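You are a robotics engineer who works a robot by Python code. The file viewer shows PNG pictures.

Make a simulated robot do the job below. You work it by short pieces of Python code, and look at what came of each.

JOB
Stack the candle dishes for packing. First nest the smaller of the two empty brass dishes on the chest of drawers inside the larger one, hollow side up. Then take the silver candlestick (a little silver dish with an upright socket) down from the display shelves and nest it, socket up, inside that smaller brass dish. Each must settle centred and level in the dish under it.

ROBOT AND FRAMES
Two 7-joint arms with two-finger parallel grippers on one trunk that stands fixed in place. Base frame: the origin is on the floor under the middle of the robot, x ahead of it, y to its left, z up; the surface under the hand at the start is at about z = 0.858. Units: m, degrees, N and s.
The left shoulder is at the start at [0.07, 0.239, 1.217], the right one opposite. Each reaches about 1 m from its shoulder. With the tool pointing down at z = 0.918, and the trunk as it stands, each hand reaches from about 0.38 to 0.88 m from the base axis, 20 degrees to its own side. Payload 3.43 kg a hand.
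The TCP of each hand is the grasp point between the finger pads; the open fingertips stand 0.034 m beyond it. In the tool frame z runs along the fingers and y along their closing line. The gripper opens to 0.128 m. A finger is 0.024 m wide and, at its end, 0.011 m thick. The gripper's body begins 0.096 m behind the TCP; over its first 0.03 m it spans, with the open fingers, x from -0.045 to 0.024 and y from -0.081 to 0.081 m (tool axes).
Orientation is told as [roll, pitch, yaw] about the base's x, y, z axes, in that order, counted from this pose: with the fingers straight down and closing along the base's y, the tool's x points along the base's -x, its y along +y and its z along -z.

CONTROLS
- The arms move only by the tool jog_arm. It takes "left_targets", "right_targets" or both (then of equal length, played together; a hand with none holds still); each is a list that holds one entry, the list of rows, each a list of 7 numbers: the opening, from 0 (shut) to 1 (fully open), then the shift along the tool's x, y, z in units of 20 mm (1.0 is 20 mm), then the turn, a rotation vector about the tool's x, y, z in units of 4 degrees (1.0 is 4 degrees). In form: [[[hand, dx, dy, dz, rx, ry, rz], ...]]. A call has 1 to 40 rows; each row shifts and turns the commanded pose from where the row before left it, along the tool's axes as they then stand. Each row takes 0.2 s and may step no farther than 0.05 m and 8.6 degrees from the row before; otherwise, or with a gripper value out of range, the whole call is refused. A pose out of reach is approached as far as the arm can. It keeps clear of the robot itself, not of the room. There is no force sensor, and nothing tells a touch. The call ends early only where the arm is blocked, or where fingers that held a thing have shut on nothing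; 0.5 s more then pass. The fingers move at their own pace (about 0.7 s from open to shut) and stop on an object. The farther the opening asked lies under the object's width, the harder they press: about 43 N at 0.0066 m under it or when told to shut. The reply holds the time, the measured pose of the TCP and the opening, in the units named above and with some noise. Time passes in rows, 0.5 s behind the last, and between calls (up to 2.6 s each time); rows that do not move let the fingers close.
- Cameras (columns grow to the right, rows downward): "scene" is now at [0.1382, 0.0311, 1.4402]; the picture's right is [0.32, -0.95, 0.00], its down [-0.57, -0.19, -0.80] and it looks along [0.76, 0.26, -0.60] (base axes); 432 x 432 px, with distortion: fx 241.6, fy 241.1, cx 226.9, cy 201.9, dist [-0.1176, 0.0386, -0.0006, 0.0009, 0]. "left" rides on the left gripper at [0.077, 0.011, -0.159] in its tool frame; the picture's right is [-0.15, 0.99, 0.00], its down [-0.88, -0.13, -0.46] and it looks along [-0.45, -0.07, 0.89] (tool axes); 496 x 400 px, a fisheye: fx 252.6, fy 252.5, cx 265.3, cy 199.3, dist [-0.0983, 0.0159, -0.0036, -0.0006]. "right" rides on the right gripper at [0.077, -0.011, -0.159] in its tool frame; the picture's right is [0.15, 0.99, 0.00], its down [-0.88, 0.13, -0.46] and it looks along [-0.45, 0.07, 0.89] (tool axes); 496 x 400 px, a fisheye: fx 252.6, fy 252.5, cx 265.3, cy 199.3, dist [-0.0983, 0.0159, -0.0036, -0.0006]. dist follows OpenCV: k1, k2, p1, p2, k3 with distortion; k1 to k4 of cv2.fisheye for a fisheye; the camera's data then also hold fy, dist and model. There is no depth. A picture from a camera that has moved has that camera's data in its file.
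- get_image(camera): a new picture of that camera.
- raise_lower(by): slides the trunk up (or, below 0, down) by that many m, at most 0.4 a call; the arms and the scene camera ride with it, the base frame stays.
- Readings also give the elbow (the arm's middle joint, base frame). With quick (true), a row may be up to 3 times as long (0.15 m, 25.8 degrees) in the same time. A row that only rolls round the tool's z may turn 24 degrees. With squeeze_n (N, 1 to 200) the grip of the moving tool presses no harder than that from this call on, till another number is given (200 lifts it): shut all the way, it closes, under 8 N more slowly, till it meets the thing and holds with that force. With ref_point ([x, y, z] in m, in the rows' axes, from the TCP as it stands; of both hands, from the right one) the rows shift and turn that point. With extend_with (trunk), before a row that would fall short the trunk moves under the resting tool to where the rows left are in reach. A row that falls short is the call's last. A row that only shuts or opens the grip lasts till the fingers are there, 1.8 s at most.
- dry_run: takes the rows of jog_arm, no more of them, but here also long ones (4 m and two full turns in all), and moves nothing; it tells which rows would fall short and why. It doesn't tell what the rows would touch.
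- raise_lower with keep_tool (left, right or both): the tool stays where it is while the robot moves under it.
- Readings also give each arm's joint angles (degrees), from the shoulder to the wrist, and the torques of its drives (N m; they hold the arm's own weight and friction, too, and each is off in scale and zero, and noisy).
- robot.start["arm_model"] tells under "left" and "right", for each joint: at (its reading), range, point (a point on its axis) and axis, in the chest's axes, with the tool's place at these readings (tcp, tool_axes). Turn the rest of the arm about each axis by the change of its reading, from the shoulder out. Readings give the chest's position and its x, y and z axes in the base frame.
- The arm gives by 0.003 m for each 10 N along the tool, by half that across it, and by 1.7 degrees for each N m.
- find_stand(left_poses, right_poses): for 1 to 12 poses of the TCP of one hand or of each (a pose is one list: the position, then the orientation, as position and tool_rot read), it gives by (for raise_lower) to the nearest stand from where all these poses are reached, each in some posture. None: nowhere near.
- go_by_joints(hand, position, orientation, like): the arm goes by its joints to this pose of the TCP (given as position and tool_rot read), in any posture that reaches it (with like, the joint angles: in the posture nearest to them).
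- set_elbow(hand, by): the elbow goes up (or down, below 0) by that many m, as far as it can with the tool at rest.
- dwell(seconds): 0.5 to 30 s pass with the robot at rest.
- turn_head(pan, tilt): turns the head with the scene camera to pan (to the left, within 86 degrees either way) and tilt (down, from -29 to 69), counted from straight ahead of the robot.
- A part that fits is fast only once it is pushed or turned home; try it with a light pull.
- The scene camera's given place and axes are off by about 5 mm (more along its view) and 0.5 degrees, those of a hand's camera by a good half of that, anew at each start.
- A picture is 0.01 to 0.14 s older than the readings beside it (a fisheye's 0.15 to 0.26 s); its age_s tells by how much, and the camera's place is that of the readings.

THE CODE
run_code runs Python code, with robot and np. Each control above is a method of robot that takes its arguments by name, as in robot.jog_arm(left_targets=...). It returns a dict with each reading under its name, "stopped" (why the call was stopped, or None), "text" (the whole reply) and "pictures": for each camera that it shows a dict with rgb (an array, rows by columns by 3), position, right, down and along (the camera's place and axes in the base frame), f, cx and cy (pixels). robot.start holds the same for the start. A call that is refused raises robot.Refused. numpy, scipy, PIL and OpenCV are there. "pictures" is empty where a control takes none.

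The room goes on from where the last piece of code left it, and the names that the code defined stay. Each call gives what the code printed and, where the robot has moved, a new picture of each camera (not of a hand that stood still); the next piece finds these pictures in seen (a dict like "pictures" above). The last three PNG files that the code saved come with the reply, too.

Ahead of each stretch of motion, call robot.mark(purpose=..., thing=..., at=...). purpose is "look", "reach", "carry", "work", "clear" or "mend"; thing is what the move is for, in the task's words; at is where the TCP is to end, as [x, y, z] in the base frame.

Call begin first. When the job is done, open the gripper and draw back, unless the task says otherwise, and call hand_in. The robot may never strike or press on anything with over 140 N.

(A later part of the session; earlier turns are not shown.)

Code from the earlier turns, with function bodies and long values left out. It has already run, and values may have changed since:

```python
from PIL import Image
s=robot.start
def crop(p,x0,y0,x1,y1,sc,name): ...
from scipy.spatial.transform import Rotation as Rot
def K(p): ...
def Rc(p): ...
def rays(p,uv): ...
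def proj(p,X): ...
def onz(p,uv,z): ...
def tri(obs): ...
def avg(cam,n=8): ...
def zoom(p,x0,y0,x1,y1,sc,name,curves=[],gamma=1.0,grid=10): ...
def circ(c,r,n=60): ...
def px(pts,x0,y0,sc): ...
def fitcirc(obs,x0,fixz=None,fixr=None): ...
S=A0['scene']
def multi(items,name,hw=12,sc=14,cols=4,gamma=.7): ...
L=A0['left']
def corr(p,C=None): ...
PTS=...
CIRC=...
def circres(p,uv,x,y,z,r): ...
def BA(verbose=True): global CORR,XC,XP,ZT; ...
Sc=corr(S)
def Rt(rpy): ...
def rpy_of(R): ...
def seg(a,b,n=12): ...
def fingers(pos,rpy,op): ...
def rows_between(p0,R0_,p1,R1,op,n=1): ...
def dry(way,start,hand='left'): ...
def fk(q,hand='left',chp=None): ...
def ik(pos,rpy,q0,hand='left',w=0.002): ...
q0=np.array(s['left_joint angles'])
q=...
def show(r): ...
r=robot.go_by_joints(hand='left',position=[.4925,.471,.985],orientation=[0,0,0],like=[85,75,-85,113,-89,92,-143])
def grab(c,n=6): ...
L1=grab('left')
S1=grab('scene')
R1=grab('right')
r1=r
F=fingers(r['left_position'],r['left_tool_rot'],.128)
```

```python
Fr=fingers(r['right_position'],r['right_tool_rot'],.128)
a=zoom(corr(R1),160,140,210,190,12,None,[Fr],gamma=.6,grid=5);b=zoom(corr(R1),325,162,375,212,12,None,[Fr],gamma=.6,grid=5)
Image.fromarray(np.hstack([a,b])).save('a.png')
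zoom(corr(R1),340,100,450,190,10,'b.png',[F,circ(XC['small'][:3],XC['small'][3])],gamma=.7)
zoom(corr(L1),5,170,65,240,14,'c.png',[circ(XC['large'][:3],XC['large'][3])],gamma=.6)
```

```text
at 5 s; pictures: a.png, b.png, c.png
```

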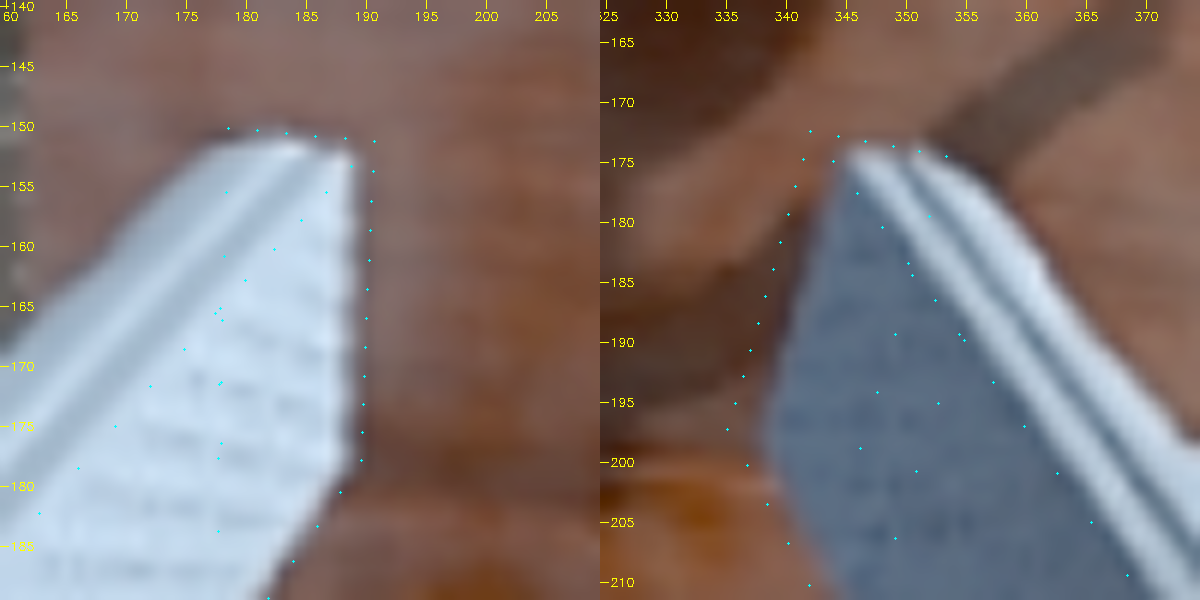

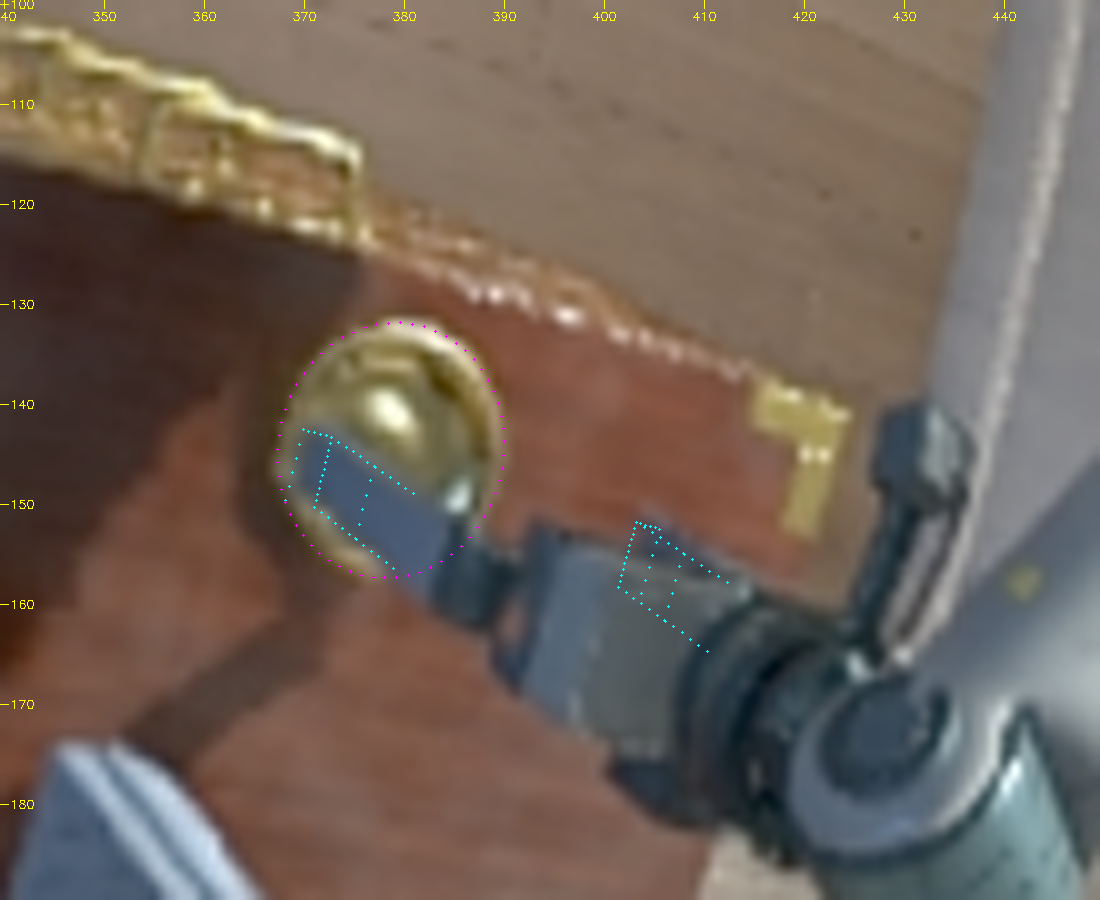

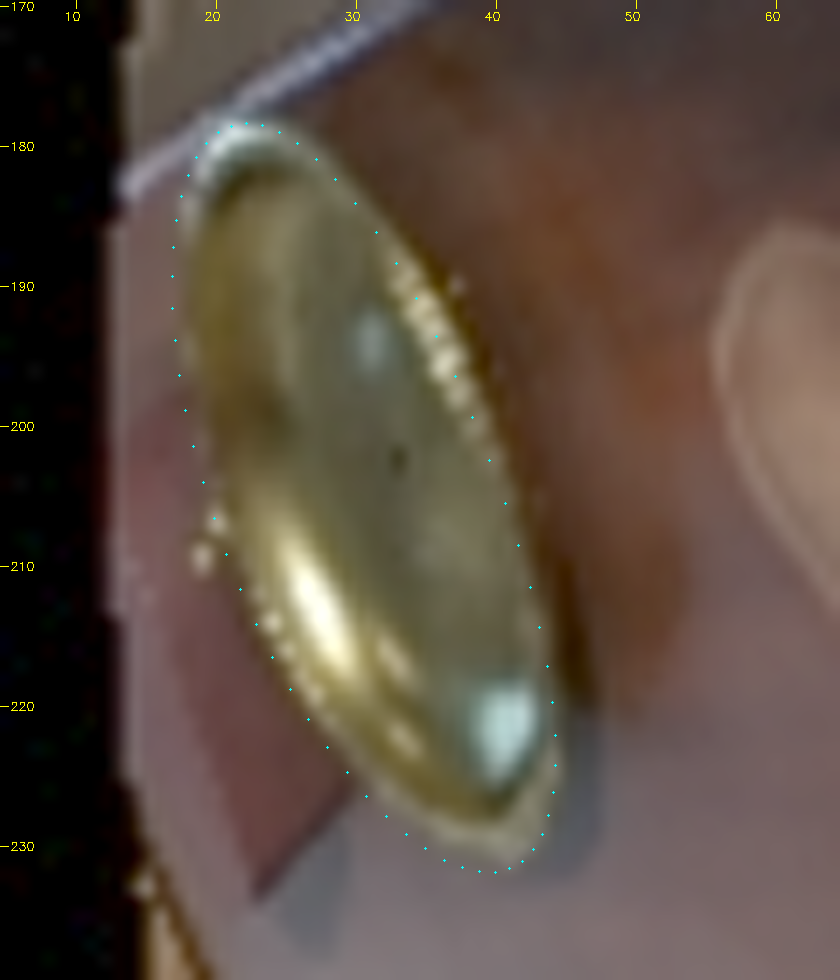

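```python
sm_l1=px([(550,122),(690,140),(800,197),(885,285),(945,400),(966,520),(945,650),(880,765),(770,855),(640,900),(530,910),(410,893),(320,855),(170,705),(135,610),(122,510),(145,385),(200,285),(300,195),(420,140)],212,100,10)
lg_l1=px([(245,118),(310,135),(380,215),(450,330),(500,450),(545,620),(562,750),(545,835),(495,863),(420,835),(350,765),(270,650),(205,470),(180,320),(185,190)],5,170,14)
CIRC['small'][0].append((L1,sm_l1));CIRC['large'][0].append((L1,lg_l1))
PTS['flin'][0].append((L1,(412.6,101.7)));PTS['stain'][0].append((L1,(91.3,225.5)));PTS['clock'][0].append((L1,(116.0,221.6)))
PTS['smdot']=([(S,(126.0,254.7)),(L1,(266.8,152.4))],0)
PTS['lgdot']=([(S,(293.5,306.3)),(L1,(33,202.3))],0)
def tipw(rr,hand,pts): return np.array(pts)@Rt(rr[hand+'_tool_rot']).T+np.array(rr[hand+'_position'])
h=.0657
TP=[[.012,-h,.034],[-.012,-h,.034],[.012,h,.034],[-.012,h,.034]]
def ex(C):
    o=[(proj(corr(L1,C),tipw(r1,'left',TP))-[(186.3,172.3),(192.8,198.2),(340.2,151.3),(341.3,178.7)]).ravel()/.8,
       (proj(corr(R1,C),tipw(r1,'right',TP))-[(189.6,151.9),(188.7,178.5),(344.7,173.2),(337.5,198.3)]).ravel()/.8,
       (proj(corr(S1,C),tipw(r1,'left',TP[2:]))-[(97.3,232.3),(102.5,227)]).ravel()/.6]
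    return np.concatenate(o)
EXTRA=[ex]
BA()
```

```text
rms 0.4979958637349192 zt 0.8583317304974241 0.0016549396077137801
scene [ 3.8  8.1 -1. ] [ 0.01  0.55 -0.06]
left [-0.3  2.4  0.7] [-0.01  0.32 -0.12]
right [-0.9 -1.2  0.7] [-0.28  0.01  0.1 ]
flin [0.448  0.6748 0.8584] [0.0009 0.0016 0.0019] [(-0.1, -0.1), (0.6, -0.0), (0.6, -0.1), (-0.5, 0.1)]
frin [ 0.4481 -0.2732  0.8583] [0.0021 0.0022 0.0019] [(-0.2, 0.0), (0.0, 0.3), (-0.8, -0.2)]
clock [0.5535 0.2446 0.8871] [0.0011 0.0011 0.0017] [(0.2, 0.4), (0.2, 0.0), (0.3, -0.2), (-0.1, 0.2)]
stain [0.571  0.1504 0.8584] [0.0013 0.0013 0.0016] [(0.2, 0.3), (0.2, -0.2), (0.1, -0.2), (0.1, 0.4)]
b1 [0.8269 0.2964 0.9186] [0.0038 0.0018 0.0044] [(0.2, -0.3), (-0.0, 0.0), (0.1, -0.4)]
b2 [0.8253 0.1207 0.9186] [0.0039 0.0016 0.0043] [(0.1, 0.0), (0.1, 0.0), (-0.0, -0.0)]
knob [0.7501 0.6302 0.901 ] [0.0036 0.0034 0.0047] [(-0.0, -0.1), (-0.1, 0.1), (-0.0, -0.1)]
box [ 0.7546 -0.1458  0.9039] [0.0045 0.0024 0.0055] [(-0.1, -0.0), (-0.2, -0.0)]
sh1 [0.728  0.6433 1.2161] [0.0042 0.0054 0.0033] [(-0.0, -0.0), (-0.0, 0.0)]
sh2 [0.7343 0.6508 1.4537] [0.0045 0.0062 0.0019] [(-0.2, -0.0), (-0.3, -0.0)]
smdot [0.5003 0.4732 0.8617] [0.0012 0.0007 0.0033] [(0.5, -0.5), (0.1, -0.2)]
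lgdot [ 0.4938 -0.0393  0.8621] [0.0018 0.0019 0.0023] [(0.2, -0.6), (0.1, -0.5)]
small [0.4971 0.4726 0.874  0.0477] [0.0007 0.0005 0.0018 0.0003] [0.34, 0.37, 0.57, 0.3]
large [ 0.4954 -0.0422  0.8766  0.0657] [0.0014 0.0014 0.0016 0.0004] [0.28, 0.28, 0.21]
at 5 s; pictures: none, as the robot has not moved
```

```python
from scipy.interpolate import CubicSpline, PchipInterpolator
CMD={'p':np.array([.4925,.471,.985]),'e':np.zeros(3),'o':1.0}
def mkrows(poses):
    p,R=CMD['p'].copy(),Rt(CMD['e']);rows=[]
    for v in poses:
        R2=Rt(v[3:6])
        rows.append([float(np.clip(v[6],0,1))]+[float(x) for x in R.T@(v[:3]-p)/.02]+[float(x) for x in np.degrees(Rot.from_matrix(R.T@R2).as_rotvec())/4])
        p,R=v[:3],R2
    return rows
def path(way):
    # way: list of (row index, pos, rpy, opening); shape-preserving smooth curve, at rest at both ends
    t=[0]+[w[0] for w in way];V=[np.r_[CMD['p'],CMD['e'],CMD['o']]]+[np.r_[w[1],w[2],w[3]] for w in way]
    f=PchipInterpolator([-1]+t+[t[-1]+1],np.array([V[0]]+V+[V[-1]],float))
    return f(np.arange(1,t[-1]+1))
def play(poses,dryrun=False,**kw):
    rows=mkrows(poses)
    a=np.array(rows);mx=(np.linalg.norm(a[:,1:4],axis=1).max()*.02,np.linalg.norm(a[:,4:],axis=1).max()*4)
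    if dryrun:
        print('max step',mx,robot.dry_run(left_targets=[rows])['text']);return
    r=robot.jog_arm(left_targets=[rows],**kw)
    v=poses[-1];CMD.update(p=v[:3].copy(),e=v[3:6].copy(),o=float(v[6]))
    show(r);return r
robot.mark(purpose='reach',thing='smaller brass dish',at=[.497,.4726,.903])
r=play(path([(8,[.4968,.4727,.9025],[0,0,0],.112/.128)]))
r2=r;L2=grab('left');S2=grab('scene');R2=grab('right')
F=fingers(r['left_position'],r['left_tool_rot'],r['left_opening']+.0034)
zoom(corr(L2),180,110,350,245,7,'a.png',[circ(XC['small'][:3],XC['small'][3]),F],gamma=.7)
zoom(corr(S2),90,215,160,280,14,'b.png',[circ(XC['small'][:3],XC['small'][3]),F],gamma=.7)
```

```text
None {'clock': 7.4, 'left_position': [0.4956, 0.4727, 0.9027], 'left_tool_rot': [0.0, -0.1, 0.1], 'left_opening': 0.113, 'left_joint angles': [75.0, 75.2, -84.3, 112.3, -97.2, 83.3, -142.7], 'left_joint torques': [15.45, 4.75, 8.6, 1.53, -0.1, 0.0, 0.09], 'left_elbow': [0.2065, 0.6462, 1.1857], 'chest position': [0.0046, 0.0039, 1.2169]}
at 7 s; pictures: scene, left, a.png, b.png
```

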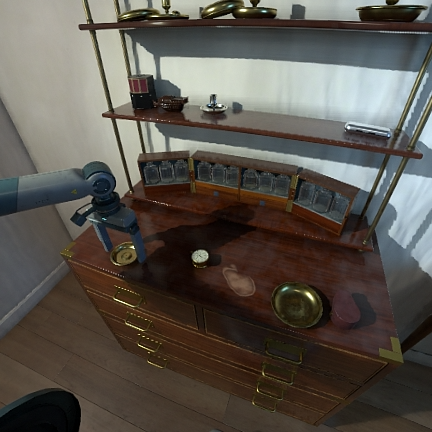

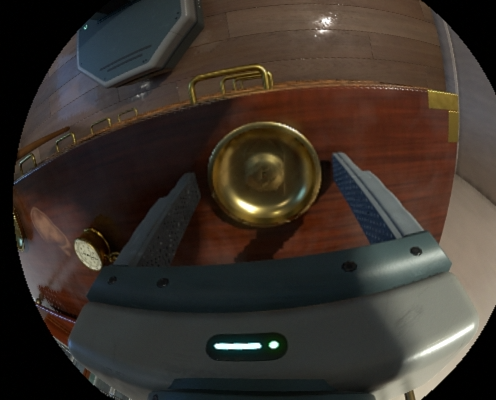

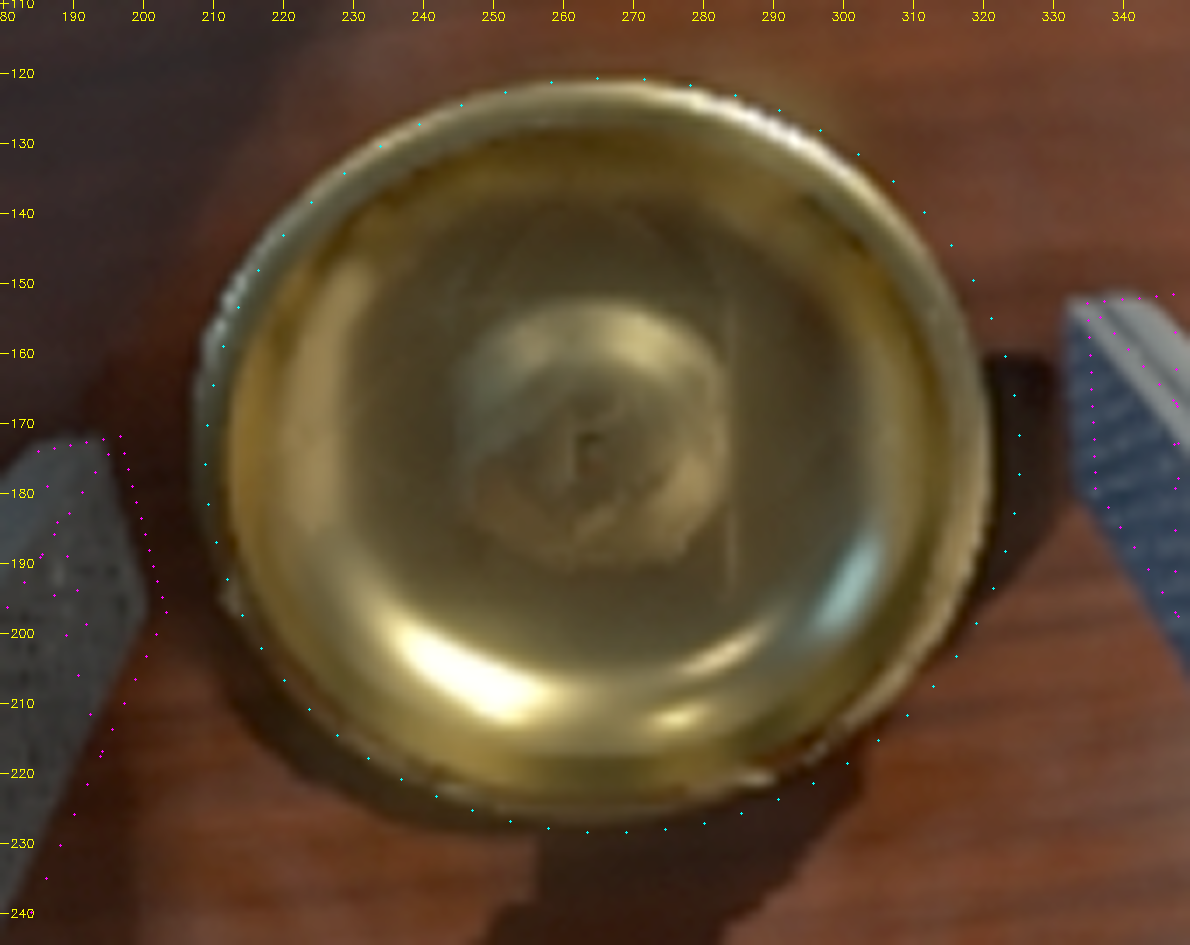

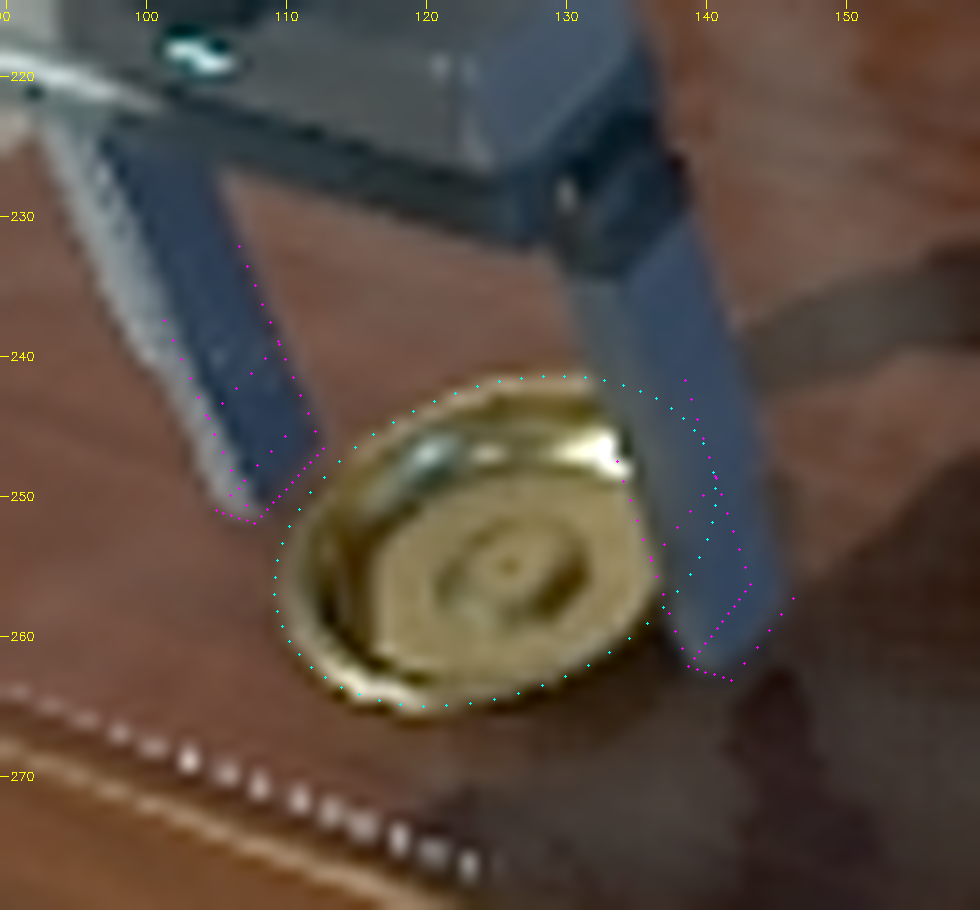

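```python
for rr,p in [(s,L),(r1,L1),(r2,L2)]:
    R=Rt(rr['left_tool_rot']);print(R.T@(p['position']-np.array(rr['left_position'])),Rot.from_matrix(R.T@Rc(p)).as_euler('xyz',degrees=True))
print(r2['pictures'].keys())
for i in range(3):
    g=robot.get_image(camera='left');p=g['pictures']['left'];print(p['position'],p['along'],p['age_s'],g.keys())
for p in [S,S1,S2]:print(p['position'],p['along'])
sm_l2=px([(600,80),(730,97),(840,148),(920,230),(972,340),(993,460),(978,580),(925,680),(840,752),(730,803),(590,822),(450,803),(340,753),(250,660),(218,595),(192,450),(203,340),(250,240),(340,158),(460,100)],180,110,7)
for z in [.868,.871,.874,.877]:
    print(z,fitcirc([(corr(L1),sm_l1)],XC['small'],fixz=z),fitcirc([(corr(L2),sm_l2)],XC['small'],fixz=z))
multi([(L2,(445,112)),(L2,(88,254)),(L2,(62,245))],'c.png',hw=24,sc=8,cols=3,gamma=.6)
for n in ['flin','clock','stain']:print(n,proj(corr(L2),XP[n]))
```

```text
[ 0.079   0.01   -0.1595] [-27.1826   0.1201  98.3731]
[ 0.0781  0.0117 -0.1599] [-27.0632   0.1184  98.564 ]
[ 0.0779  0.0093 -0.1591] [-26.9861   0.0256  98.5256]
dict_keys([])
[0.4174 0.4819 1.0617] [ 0.4505 -0.0661 -0.8903] 0.183 dict_keys(['stopped', 'text', 'taken', 'pictures'])
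[0.4174 0.4819 1.0617] [ 0.4505 -0.0661 -0.8903] 0.183 dict_keys(['stopped', 'text', 'taken', 'pictures'])
[0.4174 0.4819 1.0617] [ 0.4505 -0.0661 -0.8903] 0.183 dict_keys(['stopped', 'text', 'taken', 'pictures'])
[0.1382 0.0311 1.4402] [ 0.7577  0.2576 -0.5997]
[0.1394 0.0322 1.4396] [ 0.7572  0.2571 -0.6005]
[0.1396 0.0321 1.4408] [ 0.7571  0.2572 -0.6006]
0.868 (array([0.4991, 0.4723, 0.868 , 0.0488]), 0.29) (array([0.4988, 0.4698, 0.868 , 0.0491]), 0.6)
0.871 (array([0.4982, 0.4725, 0.871 , 0.0482]), 0.29) (array([0.4976, 0.47  , 0.871 , 0.0483]), 0.6)
0.874 (array([0.4973, 0.4726, 0.874 , 0.0477]), 0.29) (array([0.4964, 0.4702, 0.874 , 0.0475]), 0.6)
0.877 (array([0.4964, 0.4727, 0.877 , 0.0472]), 0.29) (array([0.4952, 0.4704, 0.877 , 0.0468]), 0.6)
flin [[450.1018 111.2107]]
clock [[ 88.4025 255.4363]]
stain [[ 67.8759 252.6231]]
at 7 s; pictures: c.png
```

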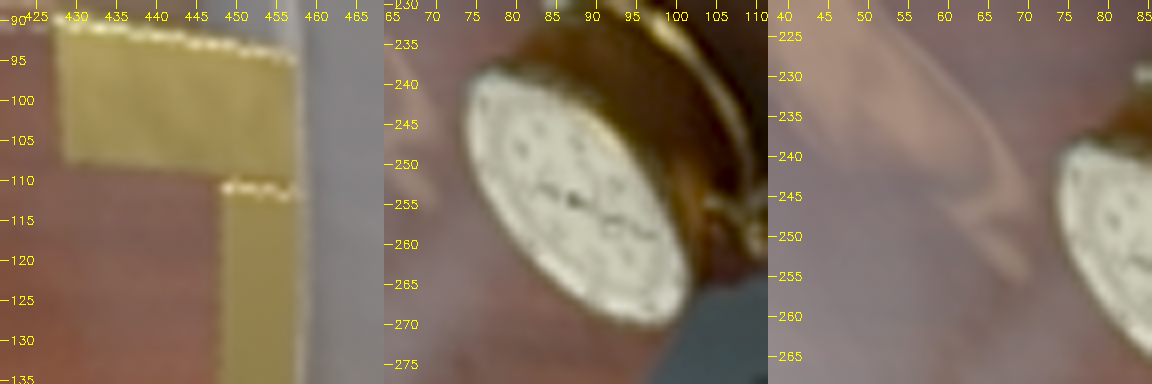

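```python
MT=np.array([.0774,.0107,-.1593]);MR=Rot.from_euler('xyz',[-27.08,.08,98.49],degrees=True).as_matrix()
def smooth(p,rr,cp,ce):
    if 'tcp' in p: return
    Ra=Rc(p)@MR.T
    R=Rot.from_matrix([Ra,Rt(rr['left_tool_rot'])]).mean().as_matrix()
    pa=np.array(p['position'])-R@MT
    pos=(pa+np.array(rr['left_position'])+np.array(cp))/3
    print('cam',pa,'read',rr['left_position'],'cmd',cp)
    p['tcp']=pos;p['R']=R;p['position']=pos+R@MT;p['right'],p['down'],p['along']=(R@MR).T
smooth(L,s,s['left_position'],0);smooth(L1,r1,[.4925,.471,.985],0);smooth(L2,r2,CMD['p'],0)
CIRC['small'][0].append((L2,sm_l2))
PTS['flin'][0].append((L2,(448,109.8)));PTS['stain'][0].append((L2,(66.8,251.8)));PTS['clock'][0].append((L2,(87.3,254.6)))
PTS['smdot'][0].append((L2,(264.3,174)))
h2=.112/2+.0017
def tw(p,pts): return np.array(pts)@p['R'].T+p['tcp']
def ex(C):
    o=[(proj(corr(L1,C),tw(L1,TP))-[(186.3,172.3),(192.8,198.2),(340.2,151.3),(341.3,178.7)]).ravel()/.5,
       (proj(corr(R1,C),tipw(r1,'right',TP))-[(189.6,151.9),(188.7,178.5),(344.7,173.2),(337.5,198.3)]).ravel()/1.5,
       (proj(corr(S1,C),tw(L1,TP[2:]))-[(97.3,232.3),(102.5,227)]).ravel()/.6,
       (proj(corr(S2,C),tw(L2,[[.012,h2,.034],[-.012,h2,.034]]))-[(107.7,251.7),(112.3,246.5)]).ravel()/.6]
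    return np.concatenate(o)
EXTRA=[ex]
BA()
```

```text
cam [0.2762 0.3448 1.5092] read [0.2776, 0.3453, 1.5089] cmd [0.2776, 0.3453, 1.5089]
cam [0.4921 0.4719 0.9865] read [0.4928, 0.4709, 0.986] cmd [0.4925, 0.471, 0.985]
cam [0.495  0.4713 0.9025] read [0.4956, 0.4727, 0.9027] cmd [0.4968 0.4727 0.9025]
rms 0.5741609440221196 zt 0.8584345113917281 0.0013815727742987494
scene [ 3.7  7.7 -1.2] [-0.03  0.58 -0.12]
left [1.1 1.8 0.2] [-0.03  0.2  -0.17]
right [-0.8 -0.9  0.9] [-0.25 -0.02  0.06]
flin [0.4474 0.6736 0.8583] [0.0007 0.0015 0.0016] [(-0.1, -0.1), (0.6, -0.1), (0.5, -0.2), (-0.9, -0.1), (0.2, 0.3)]
frin [ 0.4482 -0.274   0.8584] [0.002  0.0022 0.0017] [(-0.2, 0.1), (-0.0, 0.3), (-0.6, -0.1)]
clock [0.5536 0.2442 0.887 ] [0.0009 0.0011 0.0012] [(0.2, 0.4), (0.3, 0.0), (0.3, -0.2), (-0.3, 0.2), (0.1, 0.0)]
stain [0.5707 0.1497 0.8586] [0.0011 0.0012 0.0012] [(0.2, 0.3), (0.2, -0.3), (0.1, -0.2), (-0.2, 0.2), (0.3, 0.1)]
b1 [0.8262 0.2957 0.9189] [0.0038 0.0018 0.0043] [(0.2, -0.3), (-0.0, 0.0), (0.2, -0.4)]
b2 [0.8246 0.1201 0.9193] [0.0038 0.0015 0.0042] [(0.1, 0.0), (0.1, -0.0), (0.0, 0.0)]
knob [0.7495 0.6292 0.9009] [0.0036 0.0034 0.0046] [(0.0, -0.1), (-0.1, 0.0), (0.0, -0.1)]
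box [ 0.7543 -0.1461  0.9046] [0.0045 0.0024 0.0055] [(-0.2, -0.0), (-0.2, -0.0)]
sh1 [0.7278 0.6433 1.2155] [0.0042 0.0054 0.0032] [(0.0, 0.0), (0.0, -0.0)]
sh2 [0.7343 0.6512 1.4531] [0.0045 0.0062 0.002 ] [(-0.1, -0.0), (-0.2, -0.0)]
smdot [0.4992 0.4725 0.8602] [0.0012 0.0005 0.0028] [(0.4, -0.0), (-0.7, -1.3), (0.6, 0.6)]
lgdot [ 0.4939 -0.0399  0.8626] [0.0017 0.0019 0.0022] [(0.3, -0.7), (0.1, -0.6)]
small [0.4972 0.4724 0.8735 0.0478] [0.0006 0.0003 0.0014 0.0003] [0.34, 0.37, 0.61, 0.35, 0.62]
large [ 0.4954 -0.0427  0.8771  0.0657] [0.0013 0.0014 0.0014 0.0004] [0.27, 0.28, 0.21]
at 7 s; pictures: none, as the robot has not moved
```

```python
r=play(path([(1,CMD['p'],CMD['e'],0.)]),squeeze_n=15)
r3=r;L3=grab('left');smooth(L3,r,CMD['p'],0)
F=fingers(L3['tcp'],rpy_of(L3['R']),r['left_opening']+.0034)
zoom(corr(L3),180,110,350,245,7,'a.png',[circ(XC['small'][:3],XC['small'][3]),F],gamma=.7)
```

```text
None {'clock': 9.4, 'left_position': [0.4958, 0.4728, 0.903], 'left_tool_rot': [0.0, 0.2, -0.2], 'left_opening': 0.0894, 'left_joint angles': [75.0, 75.1, -84.2, 111.9, -96.8, 83.4, -143.0], 'left_joint torques': [15.64, 4.17, 8.38, 0.83, 0.04, 0.12, 0.06], 'left_elbow': [0.2098, 0.645, 1.1848], 'chest position': [0.0046, 0.004, 1.2169]}
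cam [0.4955 0.4711 0.9049] read [0.4958, 0.4728, 0.903] cmd [0.4968 0.4727 0.9025]
at 9 s; pictures: scene, left, a.png
```

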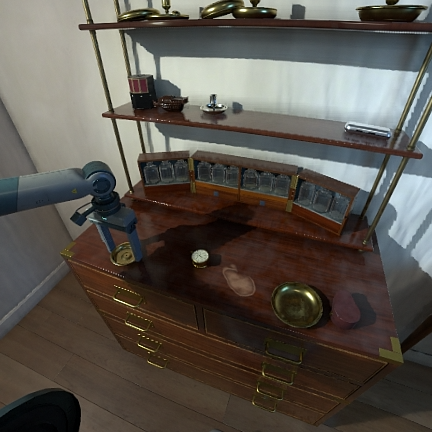

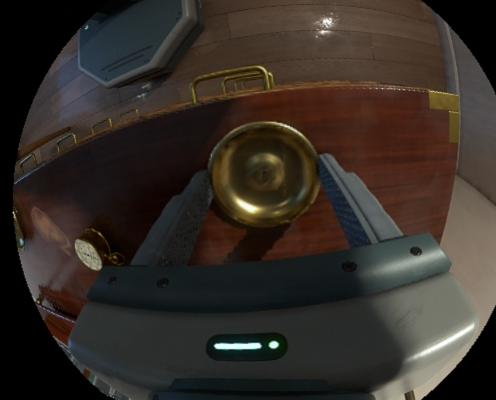

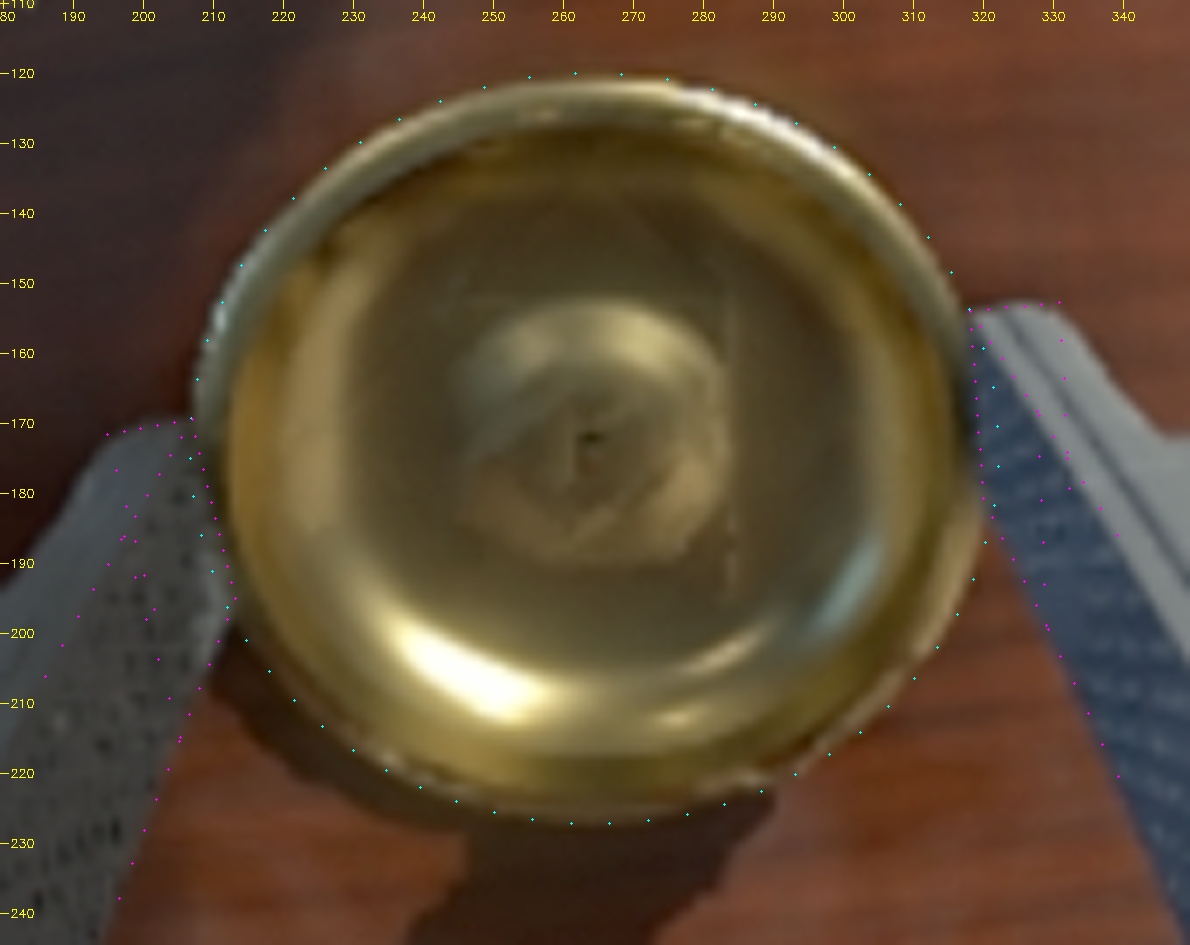

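```python
L3b=grab('left',16);S3=grab('scene',12)
t=[zoom(p,*b,14,None,gamma=.55,grid=5) for b in [(192,158,228,206),(300,148,336,196)] for p in [L2,L3b]]
Image.fromarray(np.vstack([np.hstack(t[:2]),np.hstack(t[2:])])).save('a.png')
zoom(corr(S3),95,225,155,275,18,'b.png',[],gamma=.7)
```

```text
at 9 s; pictures: a.png, b.png
```

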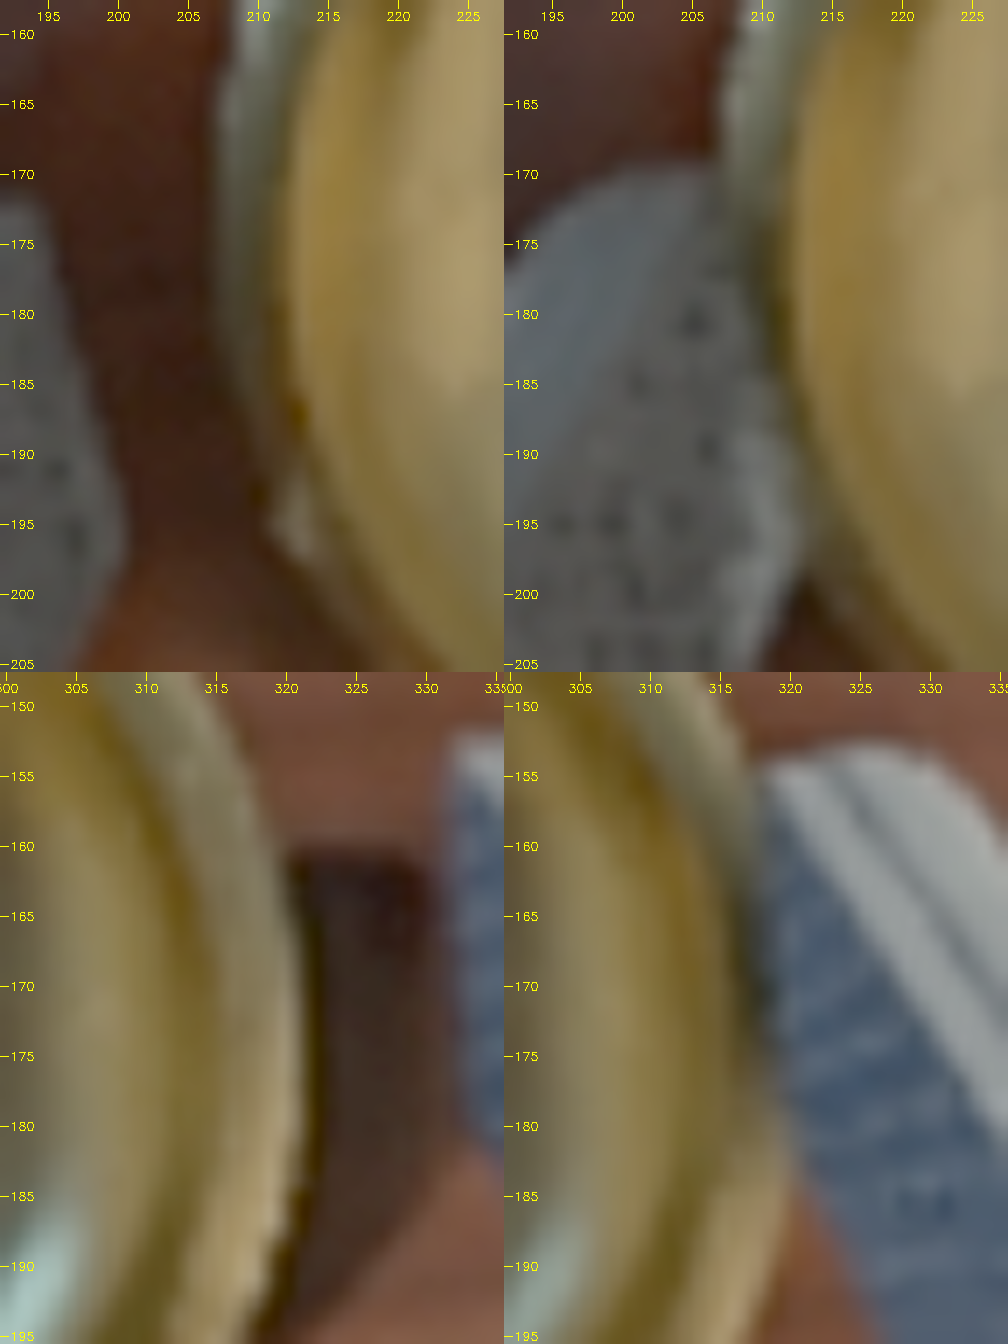

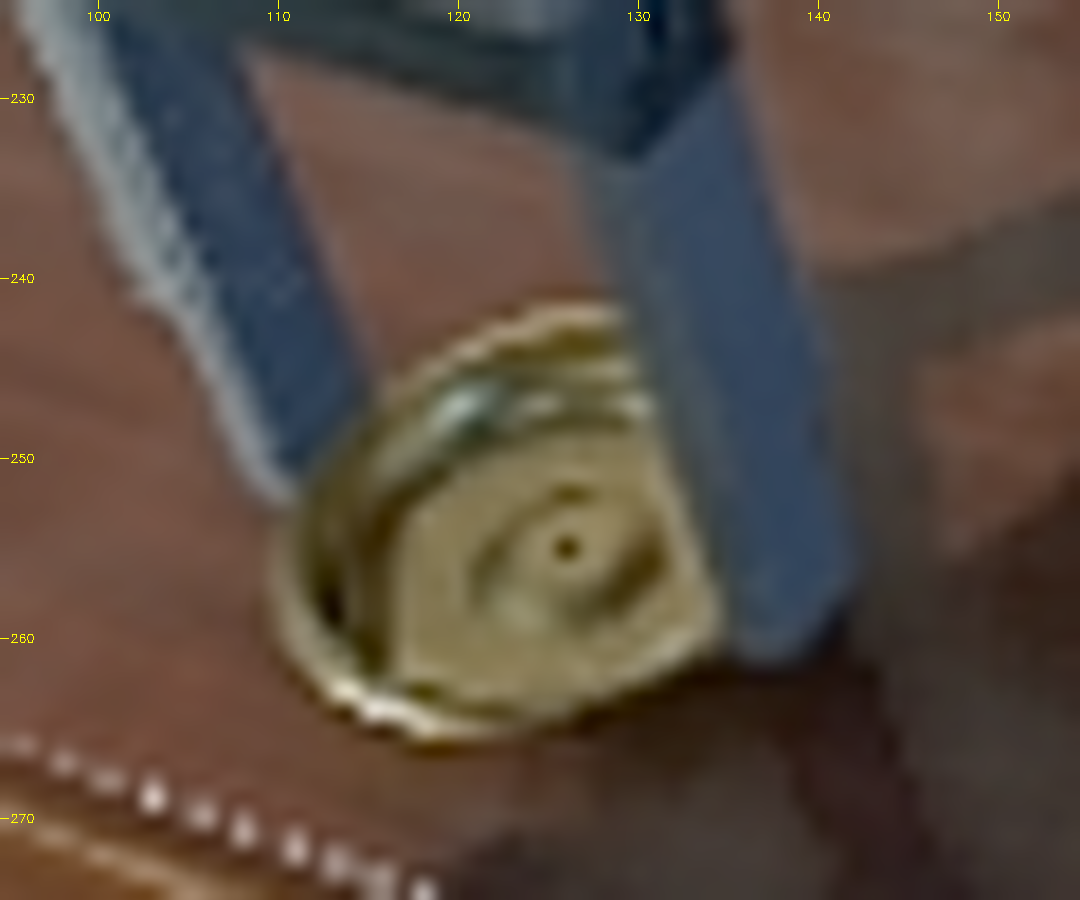

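```python
G0=CMD['p'].copy()
robot.mark(purpose='carry',thing='smaller brass dish',at=[.4945,-.0427,.906])
r=play(path([(2,G0+[0,0,.012],[0,0,0],0.),(6,G0+[0,-.012,.05],[0,0,0],0.)]))
r4=r;L4=grab('left');smooth(L4,r,CMD['p'],0);S4=grab('scene')
zoom(corr(L4),180,110,350,245,7,'a.png',[circ(XC['small'][:3]+L4['tcp']-L3['tcp'],XC['small'][3])],gamma=.7)
zoom(corr(S4),85,210,155,280,14,'b.png',[circ(XC['small'][:3]+L4['tcp']-L3['tcp'],XC['small'][3])],gamma=.7)
```

```text
None {'clock': 11.1, 'left_position': [0.4974, 0.4608, 0.9535], 'left_tool_rot': [0.0, 0.0, -0.2], 'left_opening': 0.0895, 'left_joint angles': [78.9, 74.9, -81.0, 113.9, -93.5, 89.5, -141.2], 'left_joint torques': [17.02, 3.57, 9.21, 0.8, 0.04, 0.15, 0.09], 'left_elbow': [0.2089, 0.6457, 1.1959], 'chest position': [0.0048, 0.004, 1.2169]}
cam [0.4972 0.4612 0.9524] read [0.4974, 0.4608, 0.9535] cmd [0.4968 0.4607 0.9525]
at 11 s; pictures: scene, left, a.png, b.png
```

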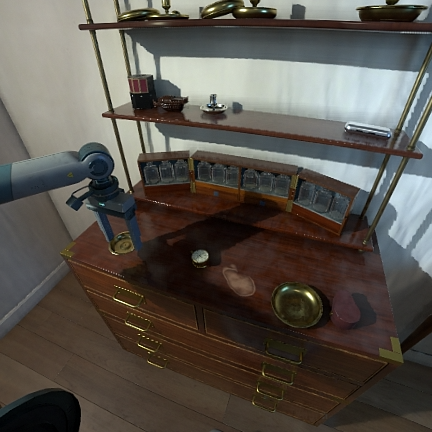

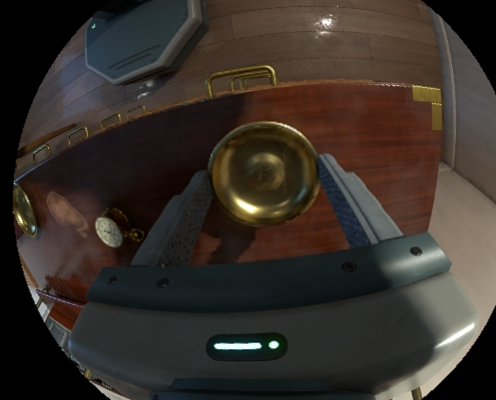

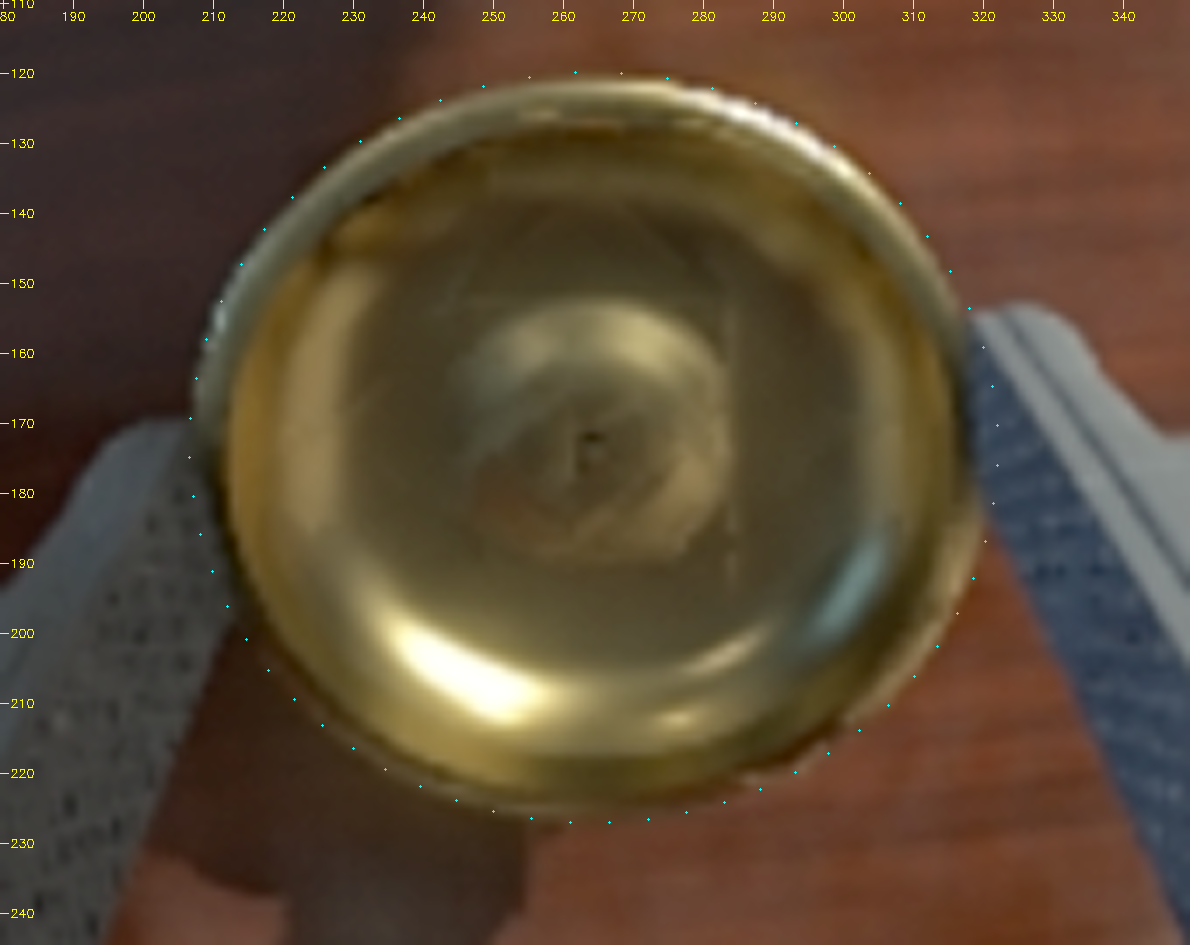

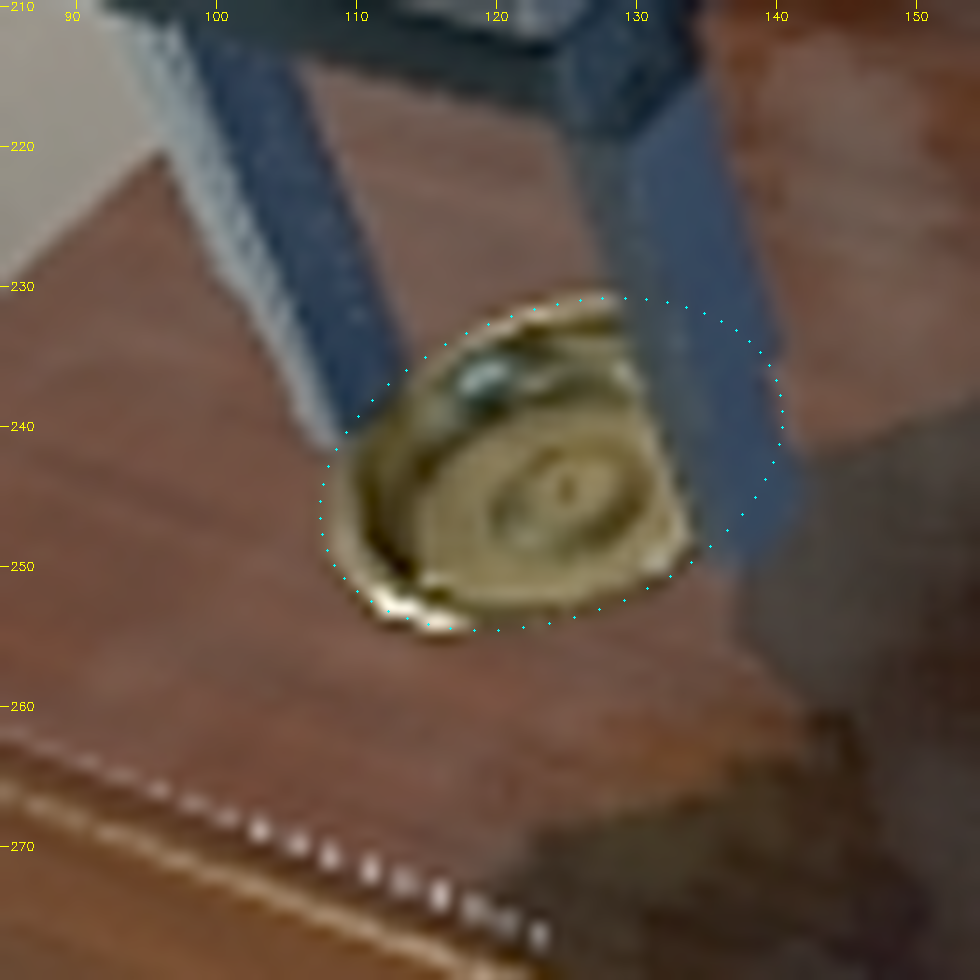

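```python
def arc(p0,p1,n,lift):
    u=np.arange(1,n+1)/n;sN=u*u*(3-2*u)
    P=np.array(p0)+np.outer(sN,np.array(p1)-p0);P[:,2]+=lift*np.sin(np.pi*u)**1.2
    return np.nan_to_num(P)
P=arc(CMD['p'],[.4945,-.0425,.936],22,.04);P[-1]=[.4945,-.0425,.936]
poses=np.c_[P,np.zeros((len(P),4))]
d=robot.dry_run(left_targets=[mkrows(poses)]);print(d['text'])
if 'fall short' not in d['text'] or 'no row' in d['text']:
    r=play(poses)
    r5=r;L5=grab('left');smooth(L5,r,CMD['p'],0);S5=grab('scene')
    cs=[circ(XC['small'][:3]+L5['tcp']-L3['tcp'],XC['small'][3]),circ(XC['large'][:3],XC['large'][3])]
    zoom(corr(L5),180,85,350,245,7,'a.png',cs,gamma=.7)
    zoom(corr(S5),260,260,340,340,12,'b.png',cs,gamma=.7)
```

```text
every row is in reach
None {'clock': 16.4, 'left_position': [0.4963, -0.0445, 0.9366], 'left_tool_rot': [0.0, 0.0, -0.2], 'left_opening': 0.0895, 'left_joint angles': [81.6, 11.7, -87.0, 107.8, -97.7, 93.7, -84.4], 'left_joint torques': [26.69, -0.45, 8.63, 1.75, -0.11, 0.16, 0.12], 'left_elbow': [0.4917, 0.2941, 1.1527], 'chest position': [0.0048, 0.0004, 1.2172]}
cam [ 0.4959 -0.0449  0.9355] read [0.4963, -0.0445, 0.9366] cmd [ 0.4945 -0.0425  0.936 ]
at 16 s; pictures: scene, left, a.png, b.png
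```

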